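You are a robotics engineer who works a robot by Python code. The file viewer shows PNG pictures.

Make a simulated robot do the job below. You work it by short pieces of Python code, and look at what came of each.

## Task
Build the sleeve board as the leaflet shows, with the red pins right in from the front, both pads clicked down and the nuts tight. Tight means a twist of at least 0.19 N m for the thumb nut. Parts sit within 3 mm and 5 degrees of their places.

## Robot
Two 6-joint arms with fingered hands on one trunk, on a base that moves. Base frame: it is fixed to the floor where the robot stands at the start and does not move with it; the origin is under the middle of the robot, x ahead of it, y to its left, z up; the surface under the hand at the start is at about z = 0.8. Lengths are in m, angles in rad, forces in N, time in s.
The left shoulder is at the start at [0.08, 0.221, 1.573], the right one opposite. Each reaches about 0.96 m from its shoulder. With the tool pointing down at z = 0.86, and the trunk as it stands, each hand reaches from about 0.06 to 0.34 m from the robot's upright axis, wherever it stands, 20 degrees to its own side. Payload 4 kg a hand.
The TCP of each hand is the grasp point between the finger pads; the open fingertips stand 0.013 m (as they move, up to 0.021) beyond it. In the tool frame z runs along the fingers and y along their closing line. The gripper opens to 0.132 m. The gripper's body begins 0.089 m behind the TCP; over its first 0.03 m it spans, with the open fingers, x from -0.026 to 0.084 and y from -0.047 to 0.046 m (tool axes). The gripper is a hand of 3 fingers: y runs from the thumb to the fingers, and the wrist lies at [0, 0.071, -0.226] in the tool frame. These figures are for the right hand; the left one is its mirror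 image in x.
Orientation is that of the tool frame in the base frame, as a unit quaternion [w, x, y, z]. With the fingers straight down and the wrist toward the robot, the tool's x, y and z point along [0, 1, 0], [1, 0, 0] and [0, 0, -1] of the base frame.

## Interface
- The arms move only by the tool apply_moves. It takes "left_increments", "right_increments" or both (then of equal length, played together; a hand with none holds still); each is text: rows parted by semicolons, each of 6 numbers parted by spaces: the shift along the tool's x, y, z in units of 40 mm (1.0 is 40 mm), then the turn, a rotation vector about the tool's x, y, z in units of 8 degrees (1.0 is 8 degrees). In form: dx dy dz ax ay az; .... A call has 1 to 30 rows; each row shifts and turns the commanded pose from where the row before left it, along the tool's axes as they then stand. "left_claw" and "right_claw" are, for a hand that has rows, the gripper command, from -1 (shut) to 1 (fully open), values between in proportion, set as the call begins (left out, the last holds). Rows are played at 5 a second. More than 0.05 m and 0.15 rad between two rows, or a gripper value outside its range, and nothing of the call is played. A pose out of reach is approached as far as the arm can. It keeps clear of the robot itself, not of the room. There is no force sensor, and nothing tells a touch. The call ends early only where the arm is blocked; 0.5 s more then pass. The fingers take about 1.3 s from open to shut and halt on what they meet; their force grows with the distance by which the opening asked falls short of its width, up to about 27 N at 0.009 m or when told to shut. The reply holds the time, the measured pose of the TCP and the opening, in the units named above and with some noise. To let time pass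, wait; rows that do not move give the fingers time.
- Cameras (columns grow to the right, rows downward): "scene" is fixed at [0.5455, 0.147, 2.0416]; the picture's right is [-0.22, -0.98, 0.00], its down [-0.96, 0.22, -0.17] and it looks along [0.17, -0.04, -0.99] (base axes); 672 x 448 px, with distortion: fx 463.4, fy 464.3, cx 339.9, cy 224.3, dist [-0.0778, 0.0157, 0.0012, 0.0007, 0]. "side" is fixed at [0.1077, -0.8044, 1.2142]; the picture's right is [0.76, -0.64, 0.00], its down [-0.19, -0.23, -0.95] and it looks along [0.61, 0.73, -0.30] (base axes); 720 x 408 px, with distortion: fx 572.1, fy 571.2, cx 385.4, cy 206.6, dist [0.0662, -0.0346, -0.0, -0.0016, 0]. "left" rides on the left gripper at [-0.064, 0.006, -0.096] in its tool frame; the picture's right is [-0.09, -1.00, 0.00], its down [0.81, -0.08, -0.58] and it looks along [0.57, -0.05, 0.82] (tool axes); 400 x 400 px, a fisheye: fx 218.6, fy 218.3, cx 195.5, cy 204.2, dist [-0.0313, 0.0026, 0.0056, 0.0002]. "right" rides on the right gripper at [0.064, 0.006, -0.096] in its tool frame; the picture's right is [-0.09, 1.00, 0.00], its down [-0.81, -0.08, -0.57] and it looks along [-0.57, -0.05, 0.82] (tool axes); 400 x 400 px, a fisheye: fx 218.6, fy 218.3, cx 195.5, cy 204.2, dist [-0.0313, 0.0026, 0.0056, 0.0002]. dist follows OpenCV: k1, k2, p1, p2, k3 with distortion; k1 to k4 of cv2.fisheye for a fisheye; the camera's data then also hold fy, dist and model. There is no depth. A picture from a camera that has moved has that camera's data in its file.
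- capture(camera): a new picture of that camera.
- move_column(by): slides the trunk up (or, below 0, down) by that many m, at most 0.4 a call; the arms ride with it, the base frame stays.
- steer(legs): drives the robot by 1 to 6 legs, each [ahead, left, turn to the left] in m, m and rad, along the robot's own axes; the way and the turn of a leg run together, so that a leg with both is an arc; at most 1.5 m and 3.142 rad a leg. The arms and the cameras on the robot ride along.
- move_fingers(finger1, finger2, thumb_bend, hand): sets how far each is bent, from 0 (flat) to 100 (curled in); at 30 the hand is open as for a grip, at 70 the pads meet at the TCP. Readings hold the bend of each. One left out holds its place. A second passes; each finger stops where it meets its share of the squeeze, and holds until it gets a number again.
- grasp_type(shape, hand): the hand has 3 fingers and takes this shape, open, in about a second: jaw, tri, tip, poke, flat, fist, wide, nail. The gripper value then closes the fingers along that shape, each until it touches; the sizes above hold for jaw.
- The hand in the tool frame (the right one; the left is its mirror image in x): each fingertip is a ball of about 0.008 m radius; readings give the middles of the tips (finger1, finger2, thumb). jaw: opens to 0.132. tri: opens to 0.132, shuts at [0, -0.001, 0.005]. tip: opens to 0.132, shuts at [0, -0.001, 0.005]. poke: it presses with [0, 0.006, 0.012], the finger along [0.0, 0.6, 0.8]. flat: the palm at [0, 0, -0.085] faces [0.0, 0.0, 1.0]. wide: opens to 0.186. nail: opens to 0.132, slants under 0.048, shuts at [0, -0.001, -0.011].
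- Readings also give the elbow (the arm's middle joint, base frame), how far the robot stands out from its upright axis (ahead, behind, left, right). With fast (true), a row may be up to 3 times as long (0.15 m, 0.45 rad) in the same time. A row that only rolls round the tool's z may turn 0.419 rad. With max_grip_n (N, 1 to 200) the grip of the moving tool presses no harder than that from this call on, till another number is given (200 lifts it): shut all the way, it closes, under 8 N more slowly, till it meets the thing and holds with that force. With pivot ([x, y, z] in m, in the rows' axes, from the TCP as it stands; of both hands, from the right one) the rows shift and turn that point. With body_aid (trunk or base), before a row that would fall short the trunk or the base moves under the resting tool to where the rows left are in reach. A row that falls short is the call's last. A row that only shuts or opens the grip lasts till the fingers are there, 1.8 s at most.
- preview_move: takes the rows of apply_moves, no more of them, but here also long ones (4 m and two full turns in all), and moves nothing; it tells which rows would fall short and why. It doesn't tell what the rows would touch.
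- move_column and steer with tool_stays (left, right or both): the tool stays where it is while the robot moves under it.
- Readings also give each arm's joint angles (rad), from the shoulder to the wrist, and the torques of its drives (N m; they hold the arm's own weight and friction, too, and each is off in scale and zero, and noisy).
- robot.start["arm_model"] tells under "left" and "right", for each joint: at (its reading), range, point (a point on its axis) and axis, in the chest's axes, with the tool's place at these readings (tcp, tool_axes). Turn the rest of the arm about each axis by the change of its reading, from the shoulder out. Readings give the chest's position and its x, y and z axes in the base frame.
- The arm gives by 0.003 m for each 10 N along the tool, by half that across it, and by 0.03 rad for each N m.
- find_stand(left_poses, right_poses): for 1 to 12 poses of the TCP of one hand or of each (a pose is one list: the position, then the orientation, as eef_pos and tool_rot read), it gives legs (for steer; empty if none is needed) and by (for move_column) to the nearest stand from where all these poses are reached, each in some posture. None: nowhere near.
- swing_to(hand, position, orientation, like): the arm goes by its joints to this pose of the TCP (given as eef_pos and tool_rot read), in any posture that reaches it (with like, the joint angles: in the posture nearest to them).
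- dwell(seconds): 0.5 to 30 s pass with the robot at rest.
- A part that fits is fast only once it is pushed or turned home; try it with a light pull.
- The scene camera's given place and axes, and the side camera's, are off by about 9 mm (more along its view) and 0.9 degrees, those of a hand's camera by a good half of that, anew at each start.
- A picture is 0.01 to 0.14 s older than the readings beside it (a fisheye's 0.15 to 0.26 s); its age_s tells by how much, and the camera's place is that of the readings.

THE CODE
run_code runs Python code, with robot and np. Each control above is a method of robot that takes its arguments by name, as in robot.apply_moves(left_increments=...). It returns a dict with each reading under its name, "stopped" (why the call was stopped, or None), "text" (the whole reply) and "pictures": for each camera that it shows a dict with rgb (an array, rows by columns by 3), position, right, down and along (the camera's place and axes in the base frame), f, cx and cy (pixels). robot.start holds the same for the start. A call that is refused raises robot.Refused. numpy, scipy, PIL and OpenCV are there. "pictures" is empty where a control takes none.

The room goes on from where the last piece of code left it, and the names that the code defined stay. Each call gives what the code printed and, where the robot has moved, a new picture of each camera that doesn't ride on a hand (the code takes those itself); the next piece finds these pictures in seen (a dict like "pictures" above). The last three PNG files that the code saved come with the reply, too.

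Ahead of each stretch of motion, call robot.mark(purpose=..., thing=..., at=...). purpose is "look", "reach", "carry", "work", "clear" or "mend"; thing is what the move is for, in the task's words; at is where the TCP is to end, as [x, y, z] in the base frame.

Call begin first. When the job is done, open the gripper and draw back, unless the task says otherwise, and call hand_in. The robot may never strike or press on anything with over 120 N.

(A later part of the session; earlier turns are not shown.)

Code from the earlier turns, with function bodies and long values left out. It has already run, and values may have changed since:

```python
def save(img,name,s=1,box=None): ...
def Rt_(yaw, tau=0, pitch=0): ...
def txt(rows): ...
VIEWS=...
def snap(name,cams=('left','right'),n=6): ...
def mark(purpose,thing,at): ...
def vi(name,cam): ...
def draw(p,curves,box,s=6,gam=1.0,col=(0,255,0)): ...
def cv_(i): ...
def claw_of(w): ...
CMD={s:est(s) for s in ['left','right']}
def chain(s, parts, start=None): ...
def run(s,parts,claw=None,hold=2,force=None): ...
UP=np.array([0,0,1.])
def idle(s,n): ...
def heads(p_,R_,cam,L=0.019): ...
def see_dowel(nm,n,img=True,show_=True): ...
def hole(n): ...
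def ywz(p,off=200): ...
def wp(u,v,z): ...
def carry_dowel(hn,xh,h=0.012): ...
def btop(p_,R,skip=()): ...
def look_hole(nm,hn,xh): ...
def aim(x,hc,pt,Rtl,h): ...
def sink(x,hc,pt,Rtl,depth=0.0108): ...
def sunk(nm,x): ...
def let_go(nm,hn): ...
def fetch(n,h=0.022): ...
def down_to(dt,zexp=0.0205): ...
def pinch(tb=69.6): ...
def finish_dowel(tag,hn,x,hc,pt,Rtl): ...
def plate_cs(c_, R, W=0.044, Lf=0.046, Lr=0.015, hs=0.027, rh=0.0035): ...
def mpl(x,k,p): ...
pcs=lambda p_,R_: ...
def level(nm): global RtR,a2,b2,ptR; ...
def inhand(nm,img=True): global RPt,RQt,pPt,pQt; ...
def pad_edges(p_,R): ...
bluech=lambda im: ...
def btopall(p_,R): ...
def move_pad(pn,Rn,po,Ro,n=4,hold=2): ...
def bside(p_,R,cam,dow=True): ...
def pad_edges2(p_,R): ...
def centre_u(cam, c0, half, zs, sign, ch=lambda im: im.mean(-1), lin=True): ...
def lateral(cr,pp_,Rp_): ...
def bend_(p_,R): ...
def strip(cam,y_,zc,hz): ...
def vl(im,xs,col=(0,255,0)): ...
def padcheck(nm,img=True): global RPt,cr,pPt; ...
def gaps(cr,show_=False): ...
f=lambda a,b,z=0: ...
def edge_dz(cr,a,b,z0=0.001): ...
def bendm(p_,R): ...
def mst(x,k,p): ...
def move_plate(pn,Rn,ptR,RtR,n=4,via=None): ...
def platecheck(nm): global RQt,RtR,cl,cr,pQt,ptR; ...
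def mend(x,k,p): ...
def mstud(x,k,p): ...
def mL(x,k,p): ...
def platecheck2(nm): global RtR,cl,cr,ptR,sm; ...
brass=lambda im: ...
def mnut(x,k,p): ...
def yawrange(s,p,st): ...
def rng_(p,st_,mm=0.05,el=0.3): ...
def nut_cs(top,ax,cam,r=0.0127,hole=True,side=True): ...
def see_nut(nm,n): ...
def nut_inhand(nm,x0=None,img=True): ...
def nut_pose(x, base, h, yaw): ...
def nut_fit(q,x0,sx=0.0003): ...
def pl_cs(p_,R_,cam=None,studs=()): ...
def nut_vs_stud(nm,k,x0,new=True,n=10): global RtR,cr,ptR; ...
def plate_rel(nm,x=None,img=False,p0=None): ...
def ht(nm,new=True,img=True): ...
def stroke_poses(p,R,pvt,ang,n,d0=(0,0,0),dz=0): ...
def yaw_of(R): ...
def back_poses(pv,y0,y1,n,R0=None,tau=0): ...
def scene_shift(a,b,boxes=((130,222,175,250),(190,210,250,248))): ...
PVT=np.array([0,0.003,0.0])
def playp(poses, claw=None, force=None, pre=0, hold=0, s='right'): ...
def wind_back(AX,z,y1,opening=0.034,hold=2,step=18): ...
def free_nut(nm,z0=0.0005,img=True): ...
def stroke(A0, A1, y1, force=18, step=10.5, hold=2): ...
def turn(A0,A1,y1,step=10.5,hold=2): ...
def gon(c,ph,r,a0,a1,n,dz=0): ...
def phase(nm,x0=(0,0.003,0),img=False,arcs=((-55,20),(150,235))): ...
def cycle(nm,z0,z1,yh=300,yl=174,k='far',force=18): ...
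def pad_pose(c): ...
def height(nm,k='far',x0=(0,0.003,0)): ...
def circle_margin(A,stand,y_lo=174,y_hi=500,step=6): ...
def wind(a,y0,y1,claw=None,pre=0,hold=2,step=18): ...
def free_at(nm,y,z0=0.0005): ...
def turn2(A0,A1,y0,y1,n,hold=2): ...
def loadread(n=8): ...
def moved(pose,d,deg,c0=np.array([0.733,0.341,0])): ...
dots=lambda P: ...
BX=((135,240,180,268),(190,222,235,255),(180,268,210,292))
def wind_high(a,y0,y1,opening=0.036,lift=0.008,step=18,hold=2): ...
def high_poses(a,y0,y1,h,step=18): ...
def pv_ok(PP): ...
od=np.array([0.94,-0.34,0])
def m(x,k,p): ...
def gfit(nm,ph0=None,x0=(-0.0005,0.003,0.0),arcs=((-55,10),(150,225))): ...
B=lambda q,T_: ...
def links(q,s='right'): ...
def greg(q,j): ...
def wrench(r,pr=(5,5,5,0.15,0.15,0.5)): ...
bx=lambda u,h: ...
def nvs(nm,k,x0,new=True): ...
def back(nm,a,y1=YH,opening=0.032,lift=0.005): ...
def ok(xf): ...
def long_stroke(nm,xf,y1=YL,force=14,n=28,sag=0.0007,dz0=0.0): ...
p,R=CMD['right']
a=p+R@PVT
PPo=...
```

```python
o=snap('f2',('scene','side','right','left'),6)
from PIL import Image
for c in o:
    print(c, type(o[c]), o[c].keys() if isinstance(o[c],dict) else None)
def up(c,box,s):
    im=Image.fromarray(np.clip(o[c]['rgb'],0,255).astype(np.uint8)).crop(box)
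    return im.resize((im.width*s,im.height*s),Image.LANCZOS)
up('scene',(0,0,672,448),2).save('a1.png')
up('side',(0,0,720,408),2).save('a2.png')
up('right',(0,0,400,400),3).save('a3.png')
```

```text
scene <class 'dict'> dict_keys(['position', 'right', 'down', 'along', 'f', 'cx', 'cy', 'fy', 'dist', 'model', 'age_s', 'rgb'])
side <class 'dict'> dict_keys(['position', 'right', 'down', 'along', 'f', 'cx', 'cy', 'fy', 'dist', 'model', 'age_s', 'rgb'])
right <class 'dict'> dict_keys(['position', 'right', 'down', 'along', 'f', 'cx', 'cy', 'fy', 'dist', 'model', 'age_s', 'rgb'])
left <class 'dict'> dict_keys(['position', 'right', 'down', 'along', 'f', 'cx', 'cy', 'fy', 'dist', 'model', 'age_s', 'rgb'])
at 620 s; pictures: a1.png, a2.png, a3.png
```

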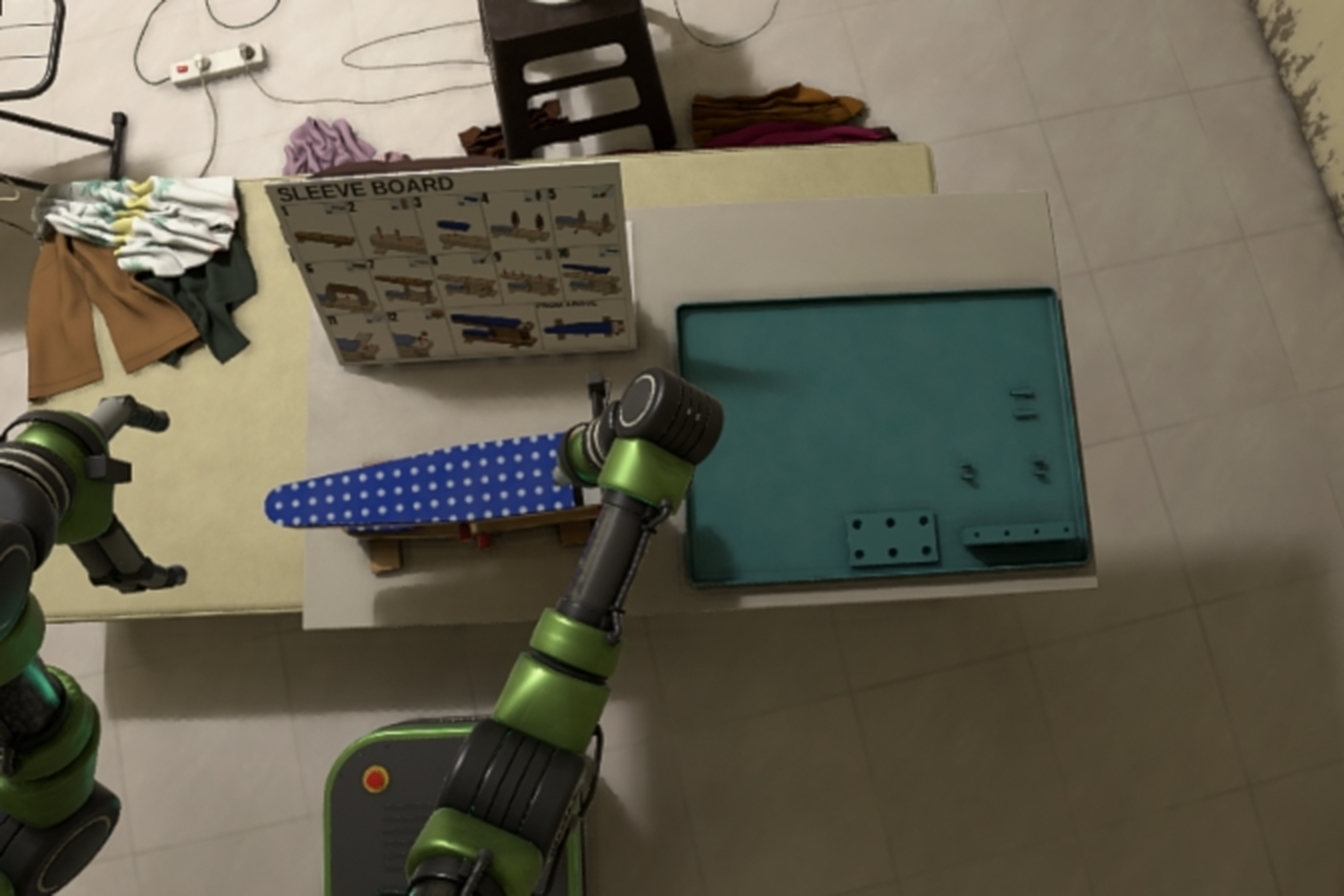

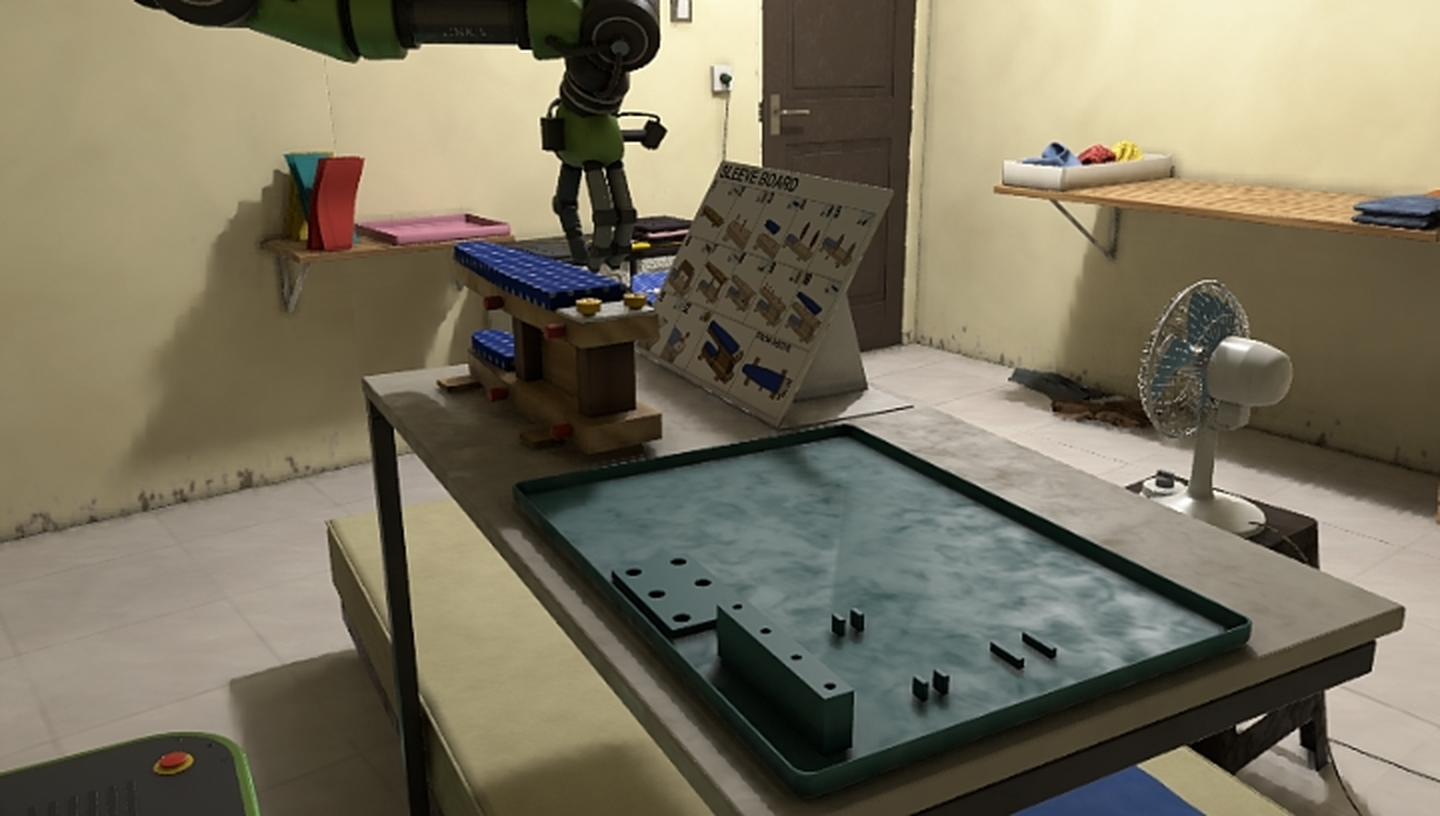

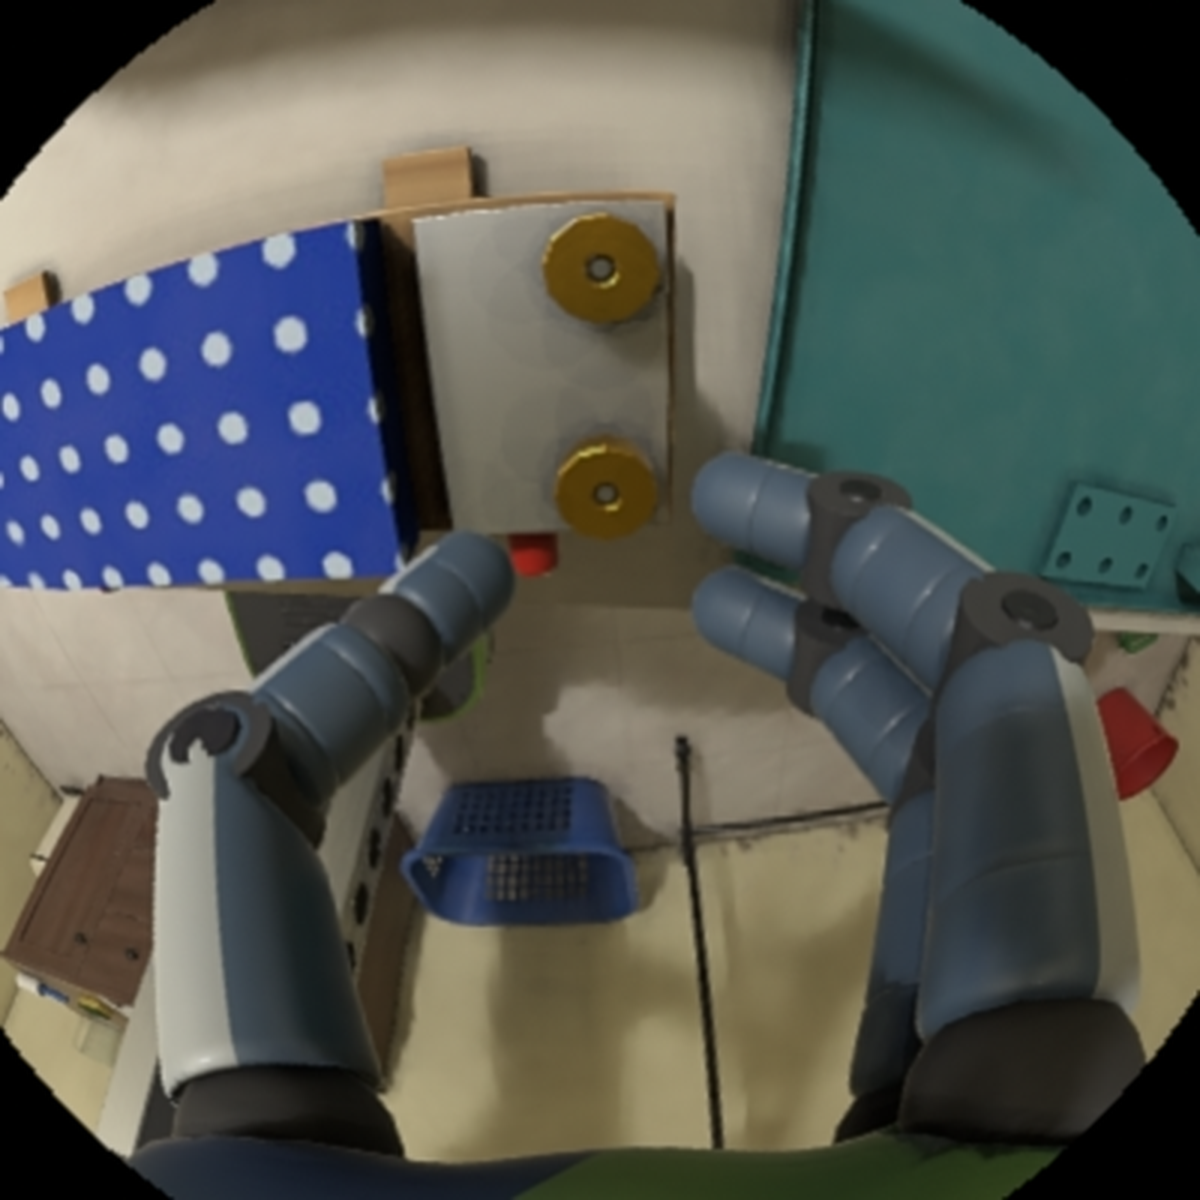

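```python
print([(v['name'],v['cam']) for v in VIEWS if v['cam'] in('side',)][-30:])
def getv(n,c):
    return [v for v in VIEWS if v['name']==n and v['cam']==c][-1]['pic']
def crop(p,box,s,g=0.7):
    a=(np.clip(p['rgb'],0,255)/255.)**g*255
    im=Image.fromarray(a.astype(np.uint8)).crop(box)
    return im.resize((im.width*s,im.height*s),Image.LANCZOS)
ims=[]
for n in ['n0','f2']:
    try: ims.append(crop(getv(n,'side'),(215,110,345,235),7))
    except Exception as e: print(n,e)
W=sum(i.width for i in ims); im=Image.new('RGB',(W,ims[0].height)); x=0
for i in ims: im.paste(i,(x,0)); x+=i.width
im.save('b1.png')
crop(getv('f2','left'),(0,0,400,400),3).save('b2.png')
```

```text
[('v56f', 'side'), ('v60f', 'side'), ('v67f', 'side'), ('v74', 'side'), ('v75', 'side'), ('v77f', 'side'), ('v89f', 'side'), ('v90f', 'side'), ('v100f', 'side'), ('d0f', 'side'), ('p0', 'side'), ('p2', 'side'), ('p2b', 'side'), ('p2d', 'side'), ('p6f', 'side'), ('n0', 'side'), ('n5', 'side'), ('n7s', 'side'), ('m0', 'side'), ('m3s', 'side'), ('n29', 'side'), ('s30', 'side'), ('n33', 'side'), ('n37s', 'side'), ('n40', 'side'), ('n42', 'side'), ('n43', 'side'), ('k23', 'side'), ('f1', 'side'), ('f2', 'side')]
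at 620 s; pictures: b1.png, b2.png
```

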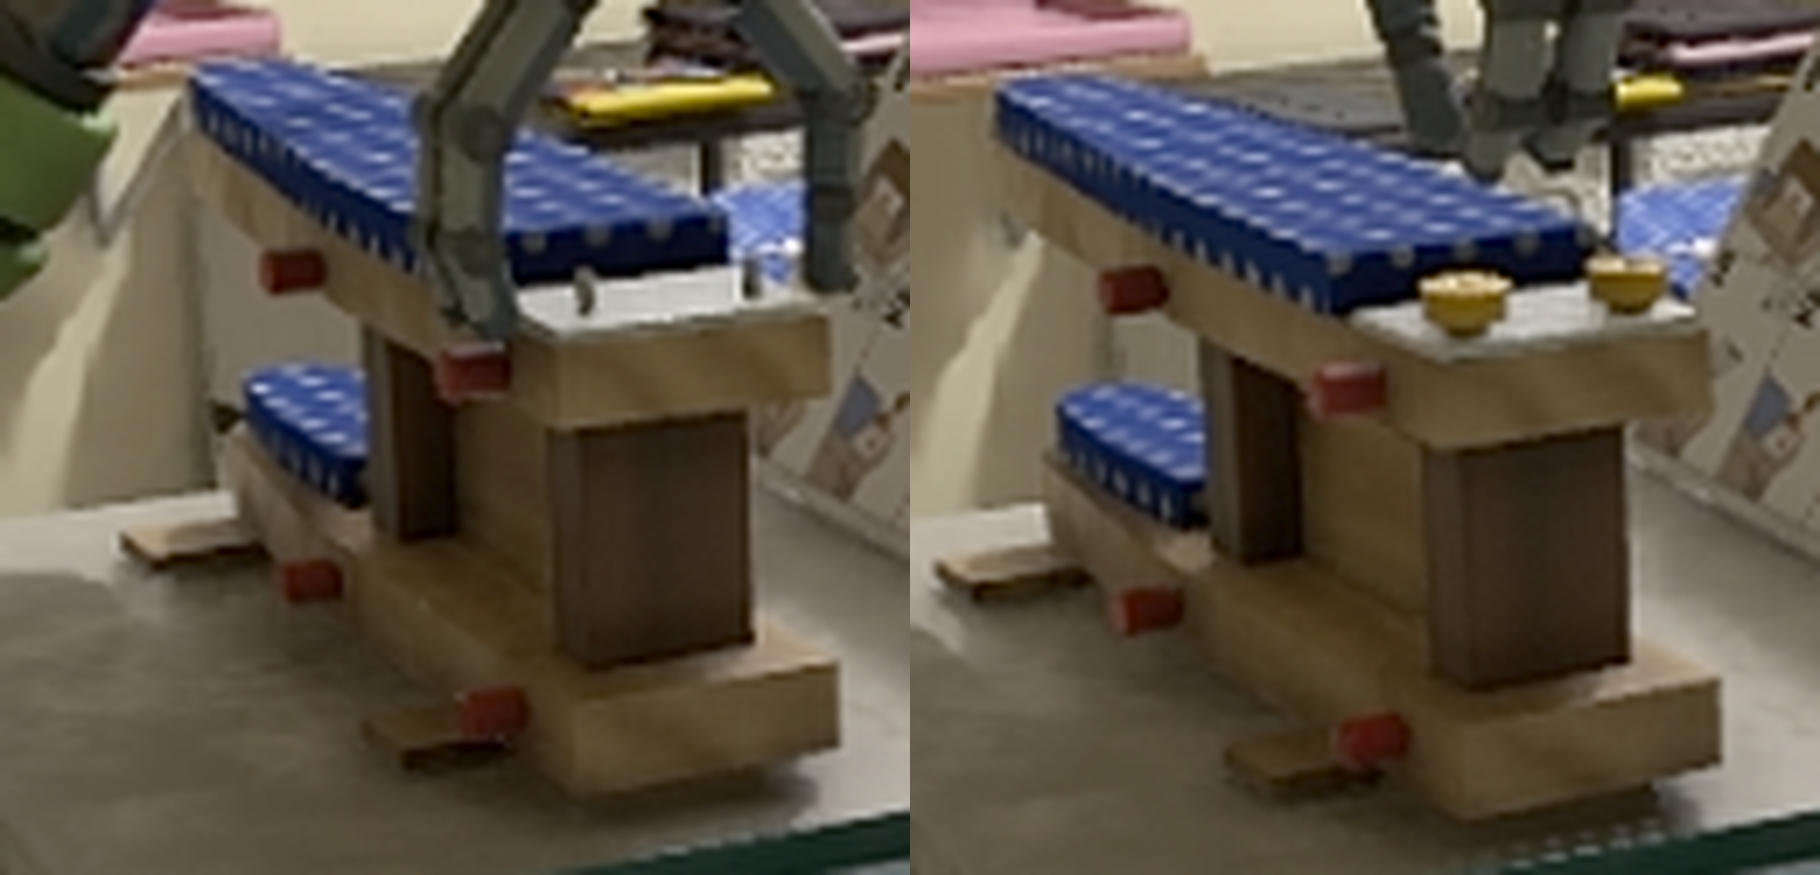

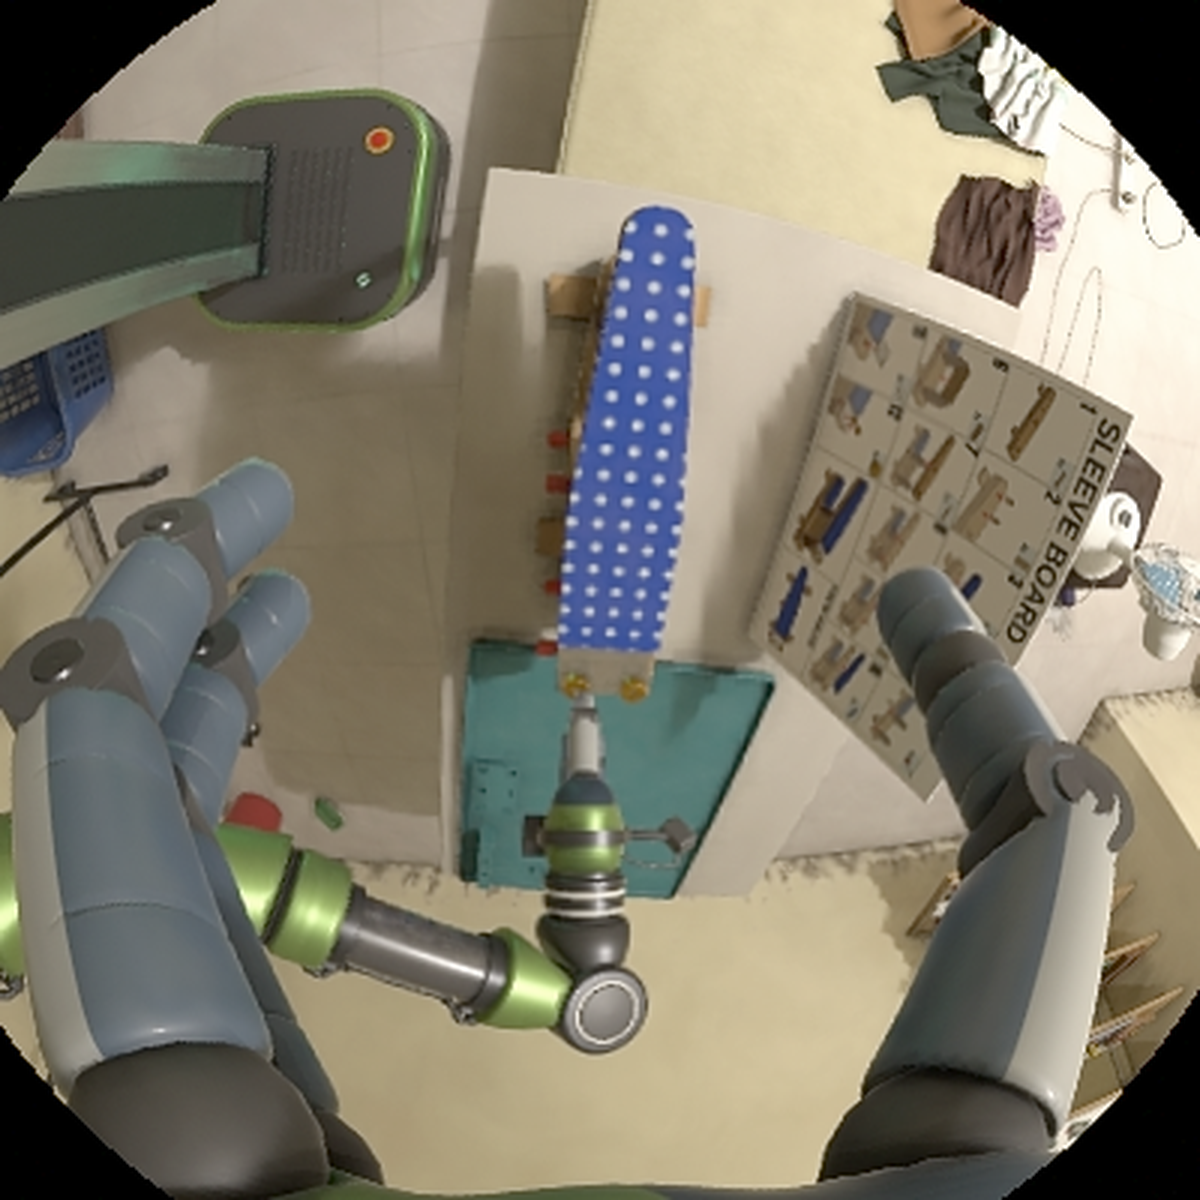

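```python
for tgt,yw in [((0.56,0.24,1.13),250),((0.55,0.26,1.14),265),((0.58,0.22,1.12),230)]:
    rows,PP=chain('right',[([(np.array([0.655,0.313,1.055]),Rt_(273)),(np.array(tgt),Rt_(yw))],dict())])
    x=robot.preview_move(right_increments=txt(rows))
    print(tgt,yw,len(rows),x['text'][:200])
```

```text
(0.56, 0.24, 1.13) 250 7 right hand would fall short: row 3, 4, 5, 6 (row 3: joint 5 at its end (1 is at the shoulder); short by 0.032 m and 0.087 rad; no clear posture reaches the last pose from here; it does with the base -
(0.55, 0.26, 1.14) 265 7 right hand would fall short: row 3, 4, 5, 6, 7 (row 3: joint 5 at its end (1 is at the shoulder); short by 0.035 m and 0.035 rad; no clear posture reaches the last pose from here; it does with the bas
(0.58, 0.22, 1.12) 230 9 every row is in reach
right fingertips at the last pose, as now bent (base frame): [[0.599, 0.091, 1.115], [0.584, 0.11, 1.114], [0.628, 0.131, 1.116]]
at 620 s; pictures: scene, side
```

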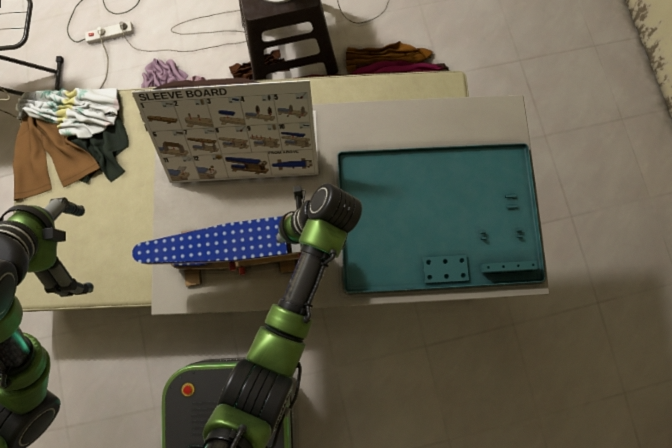

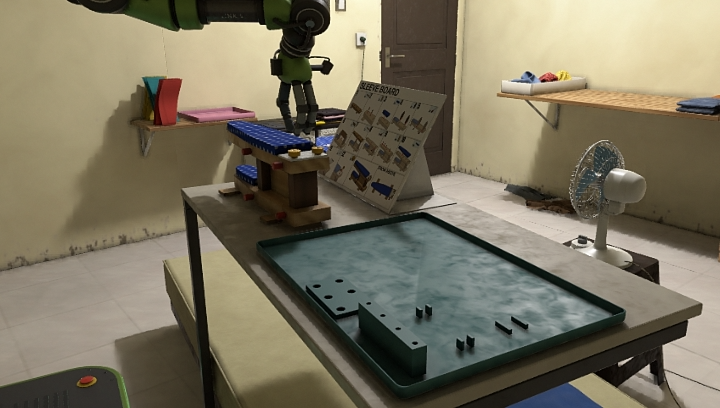

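```python
tgt=np.array((0.58,0.22,1.12))
mark('clear','sleeve board',tgt)
x=run('right',[([(np.array([0.655,0.313,1.055]),Rt_(273)),(tgt,Rt_(230))],dict())],claw=1.0,hold=0)
print(x['stopped']); print(x['text'][:600])
o=snap('f3',('scene','side','right','left'),6)
crop(o['side'],(215,110,345,235),7).save('c1.png')
crop(o['right'],(0,0,400,400),3,0.85).save('c2.png')
crop(o['scene'],(120,190,350,310),6,0.8).save('c3.png')
```

```text
right t 622.7 p [0.5803 0.2185 1.1205] err mm [ 0.3 -1.5  0.5] deg [0.22 0.12 0.  ] | vs cmd [ 0.3 -1.5  0.5] [0.22 0.12 0.  ] w 0.1317 tips [[0.0119, 0.0743, 0.0053], [-0.0116, 0.0738, 0.0063], [-0.0002, -0.0755, 0.0035]] q [ 0.72  0.37  1.62  0.75 -1.9   1.84] tq [-0.7  18.05  6.18  0.76  0.29 -0.05]
None
clock: 622.7
left_eef_pos: [0.7249, 0.5478, 1.3381]
left_tool_rot: [0.002, -0.668, 0.744, 0.0]
left_grip_width: 0.1069
left_shape: tip
left_bend: [37.0, 37.0, 38.0]
left_fingertips: [[-0.0119, 0.0624, 0.0047], [0.0121, 0.0618, 0.0044], [0.0, -0.063, 0.0033]]
left_joint angles: [-0.618, 0.641, 0.0, 1.92, -0.457, -1.943, -2.759]
left_joint torques: [-1.04, 20.57, -1.11, 5.76, -0.19, 0.38, -0.24]
left_elbow: [0.5002, 0.7133, 1.3001]
right_eef_pos: [0.6097, 0.1137, 1.1208]
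right_tool_rot: [-0.001, 0.906, -0.422, -0.002]
right_grip_width: 0.1317
right_shape: jaw
right_bend: [30.0, 30.0, 23.0]
right
at 623 s; pictures: scene, side, c1.png, c2.png, c3.png
```

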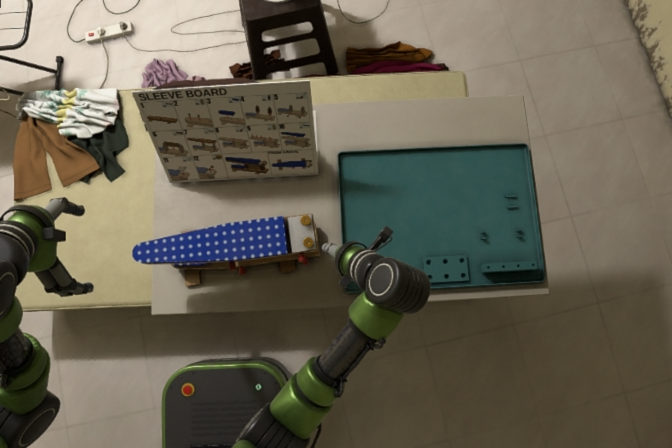

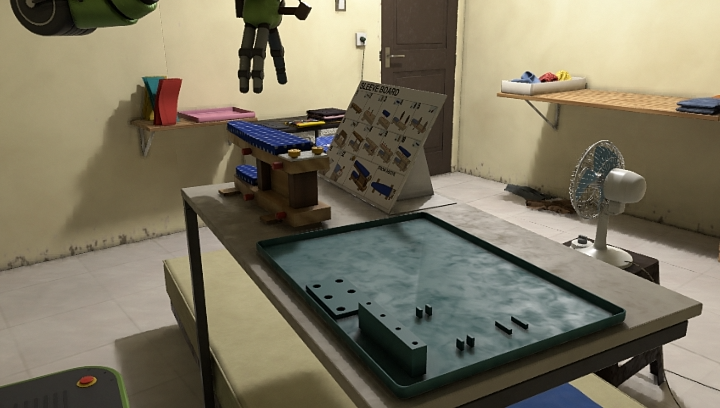

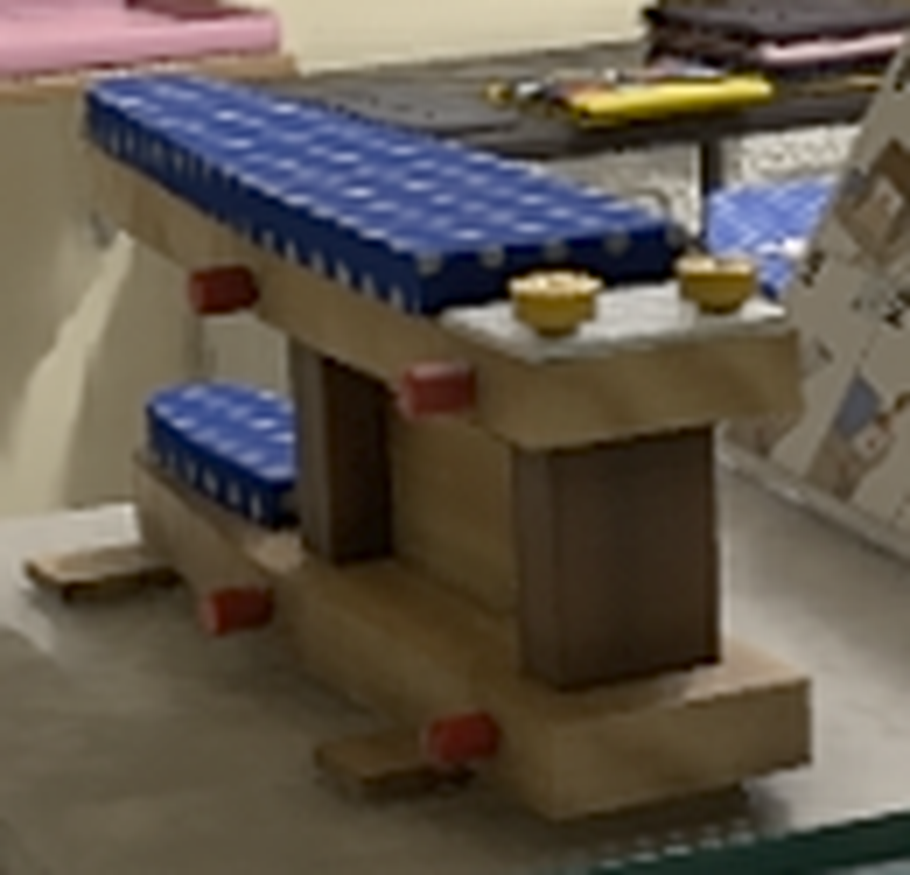

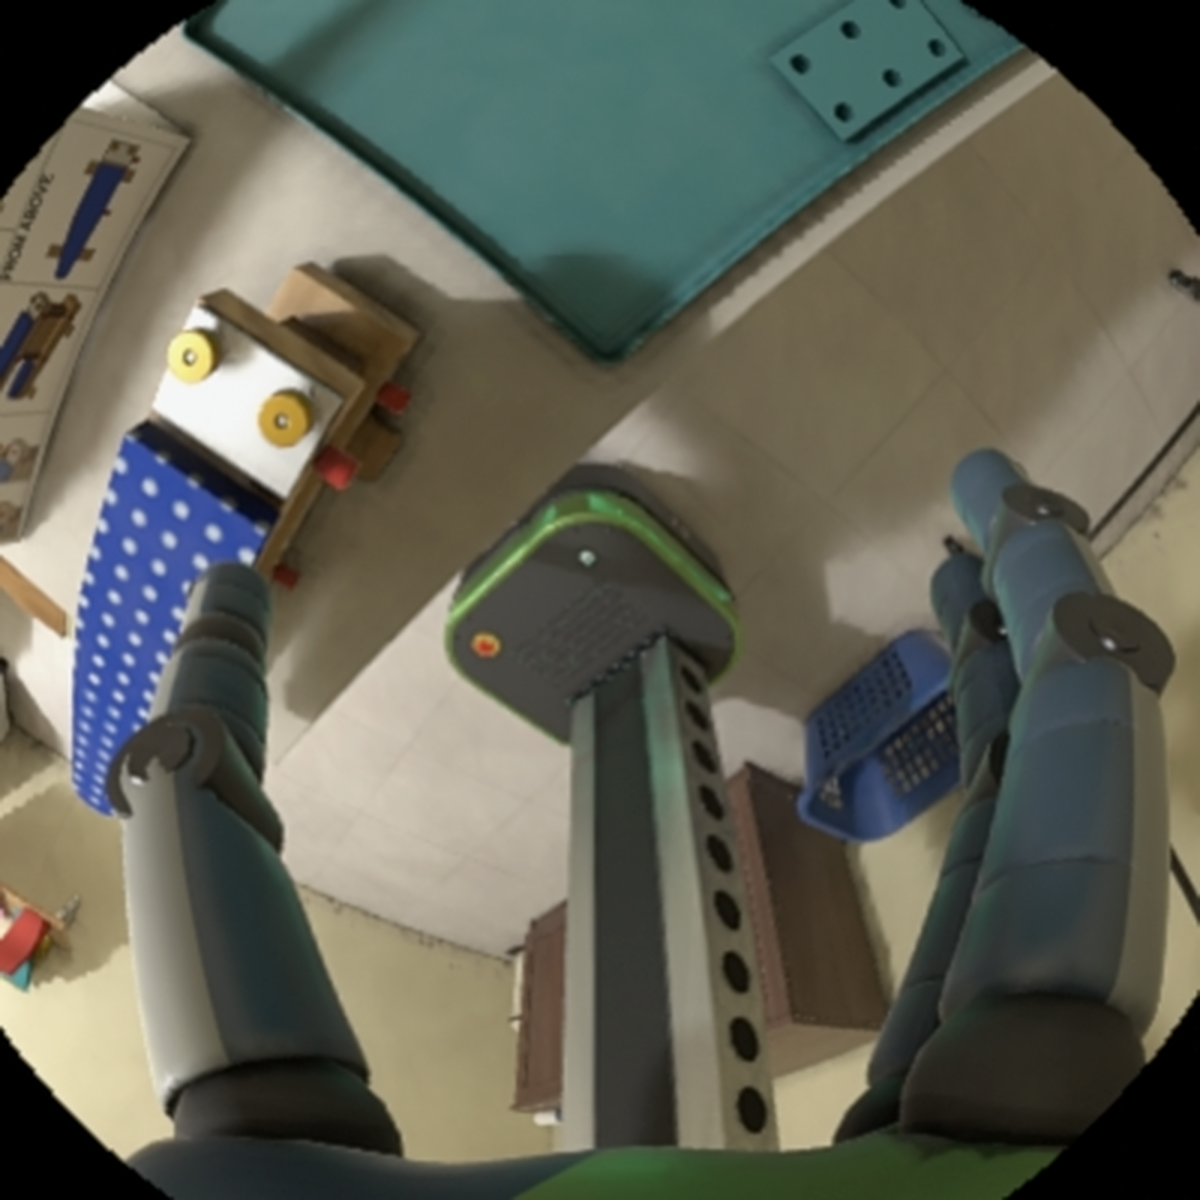

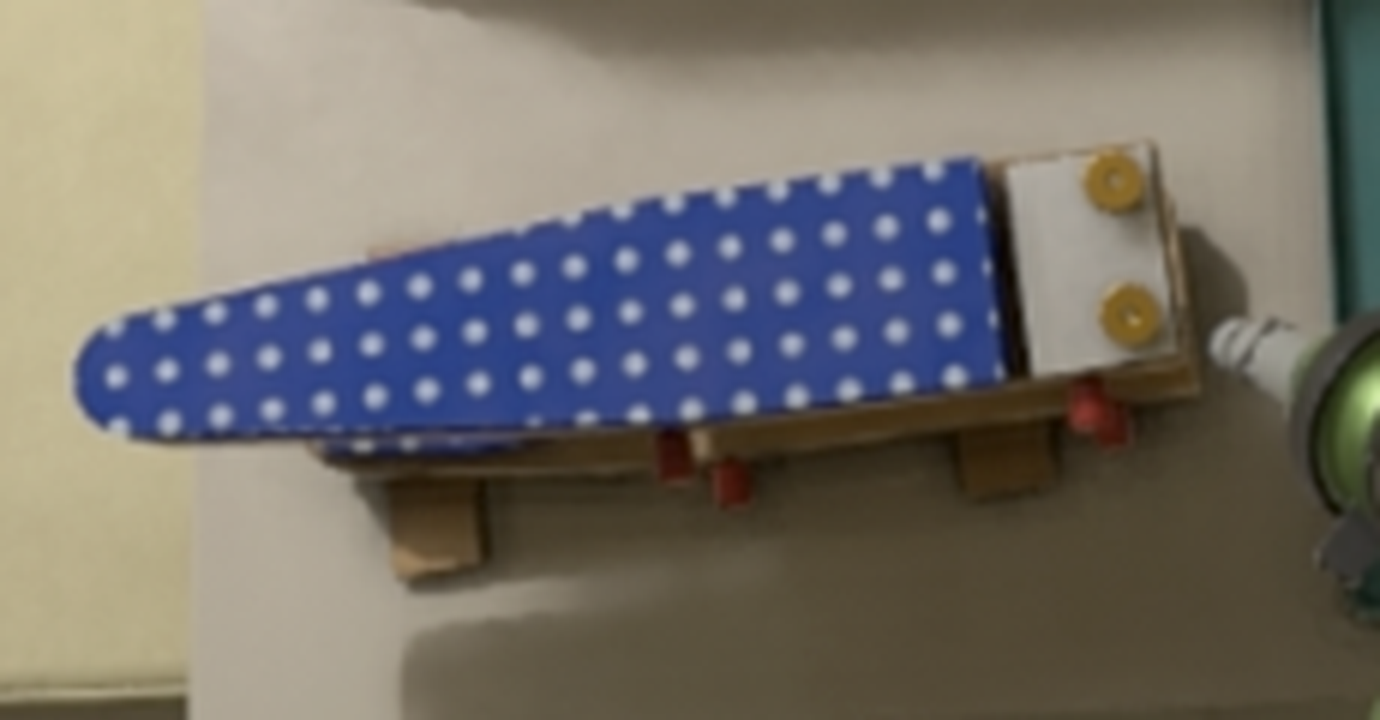

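Request:
hand_in()

```text
Handed in.
```

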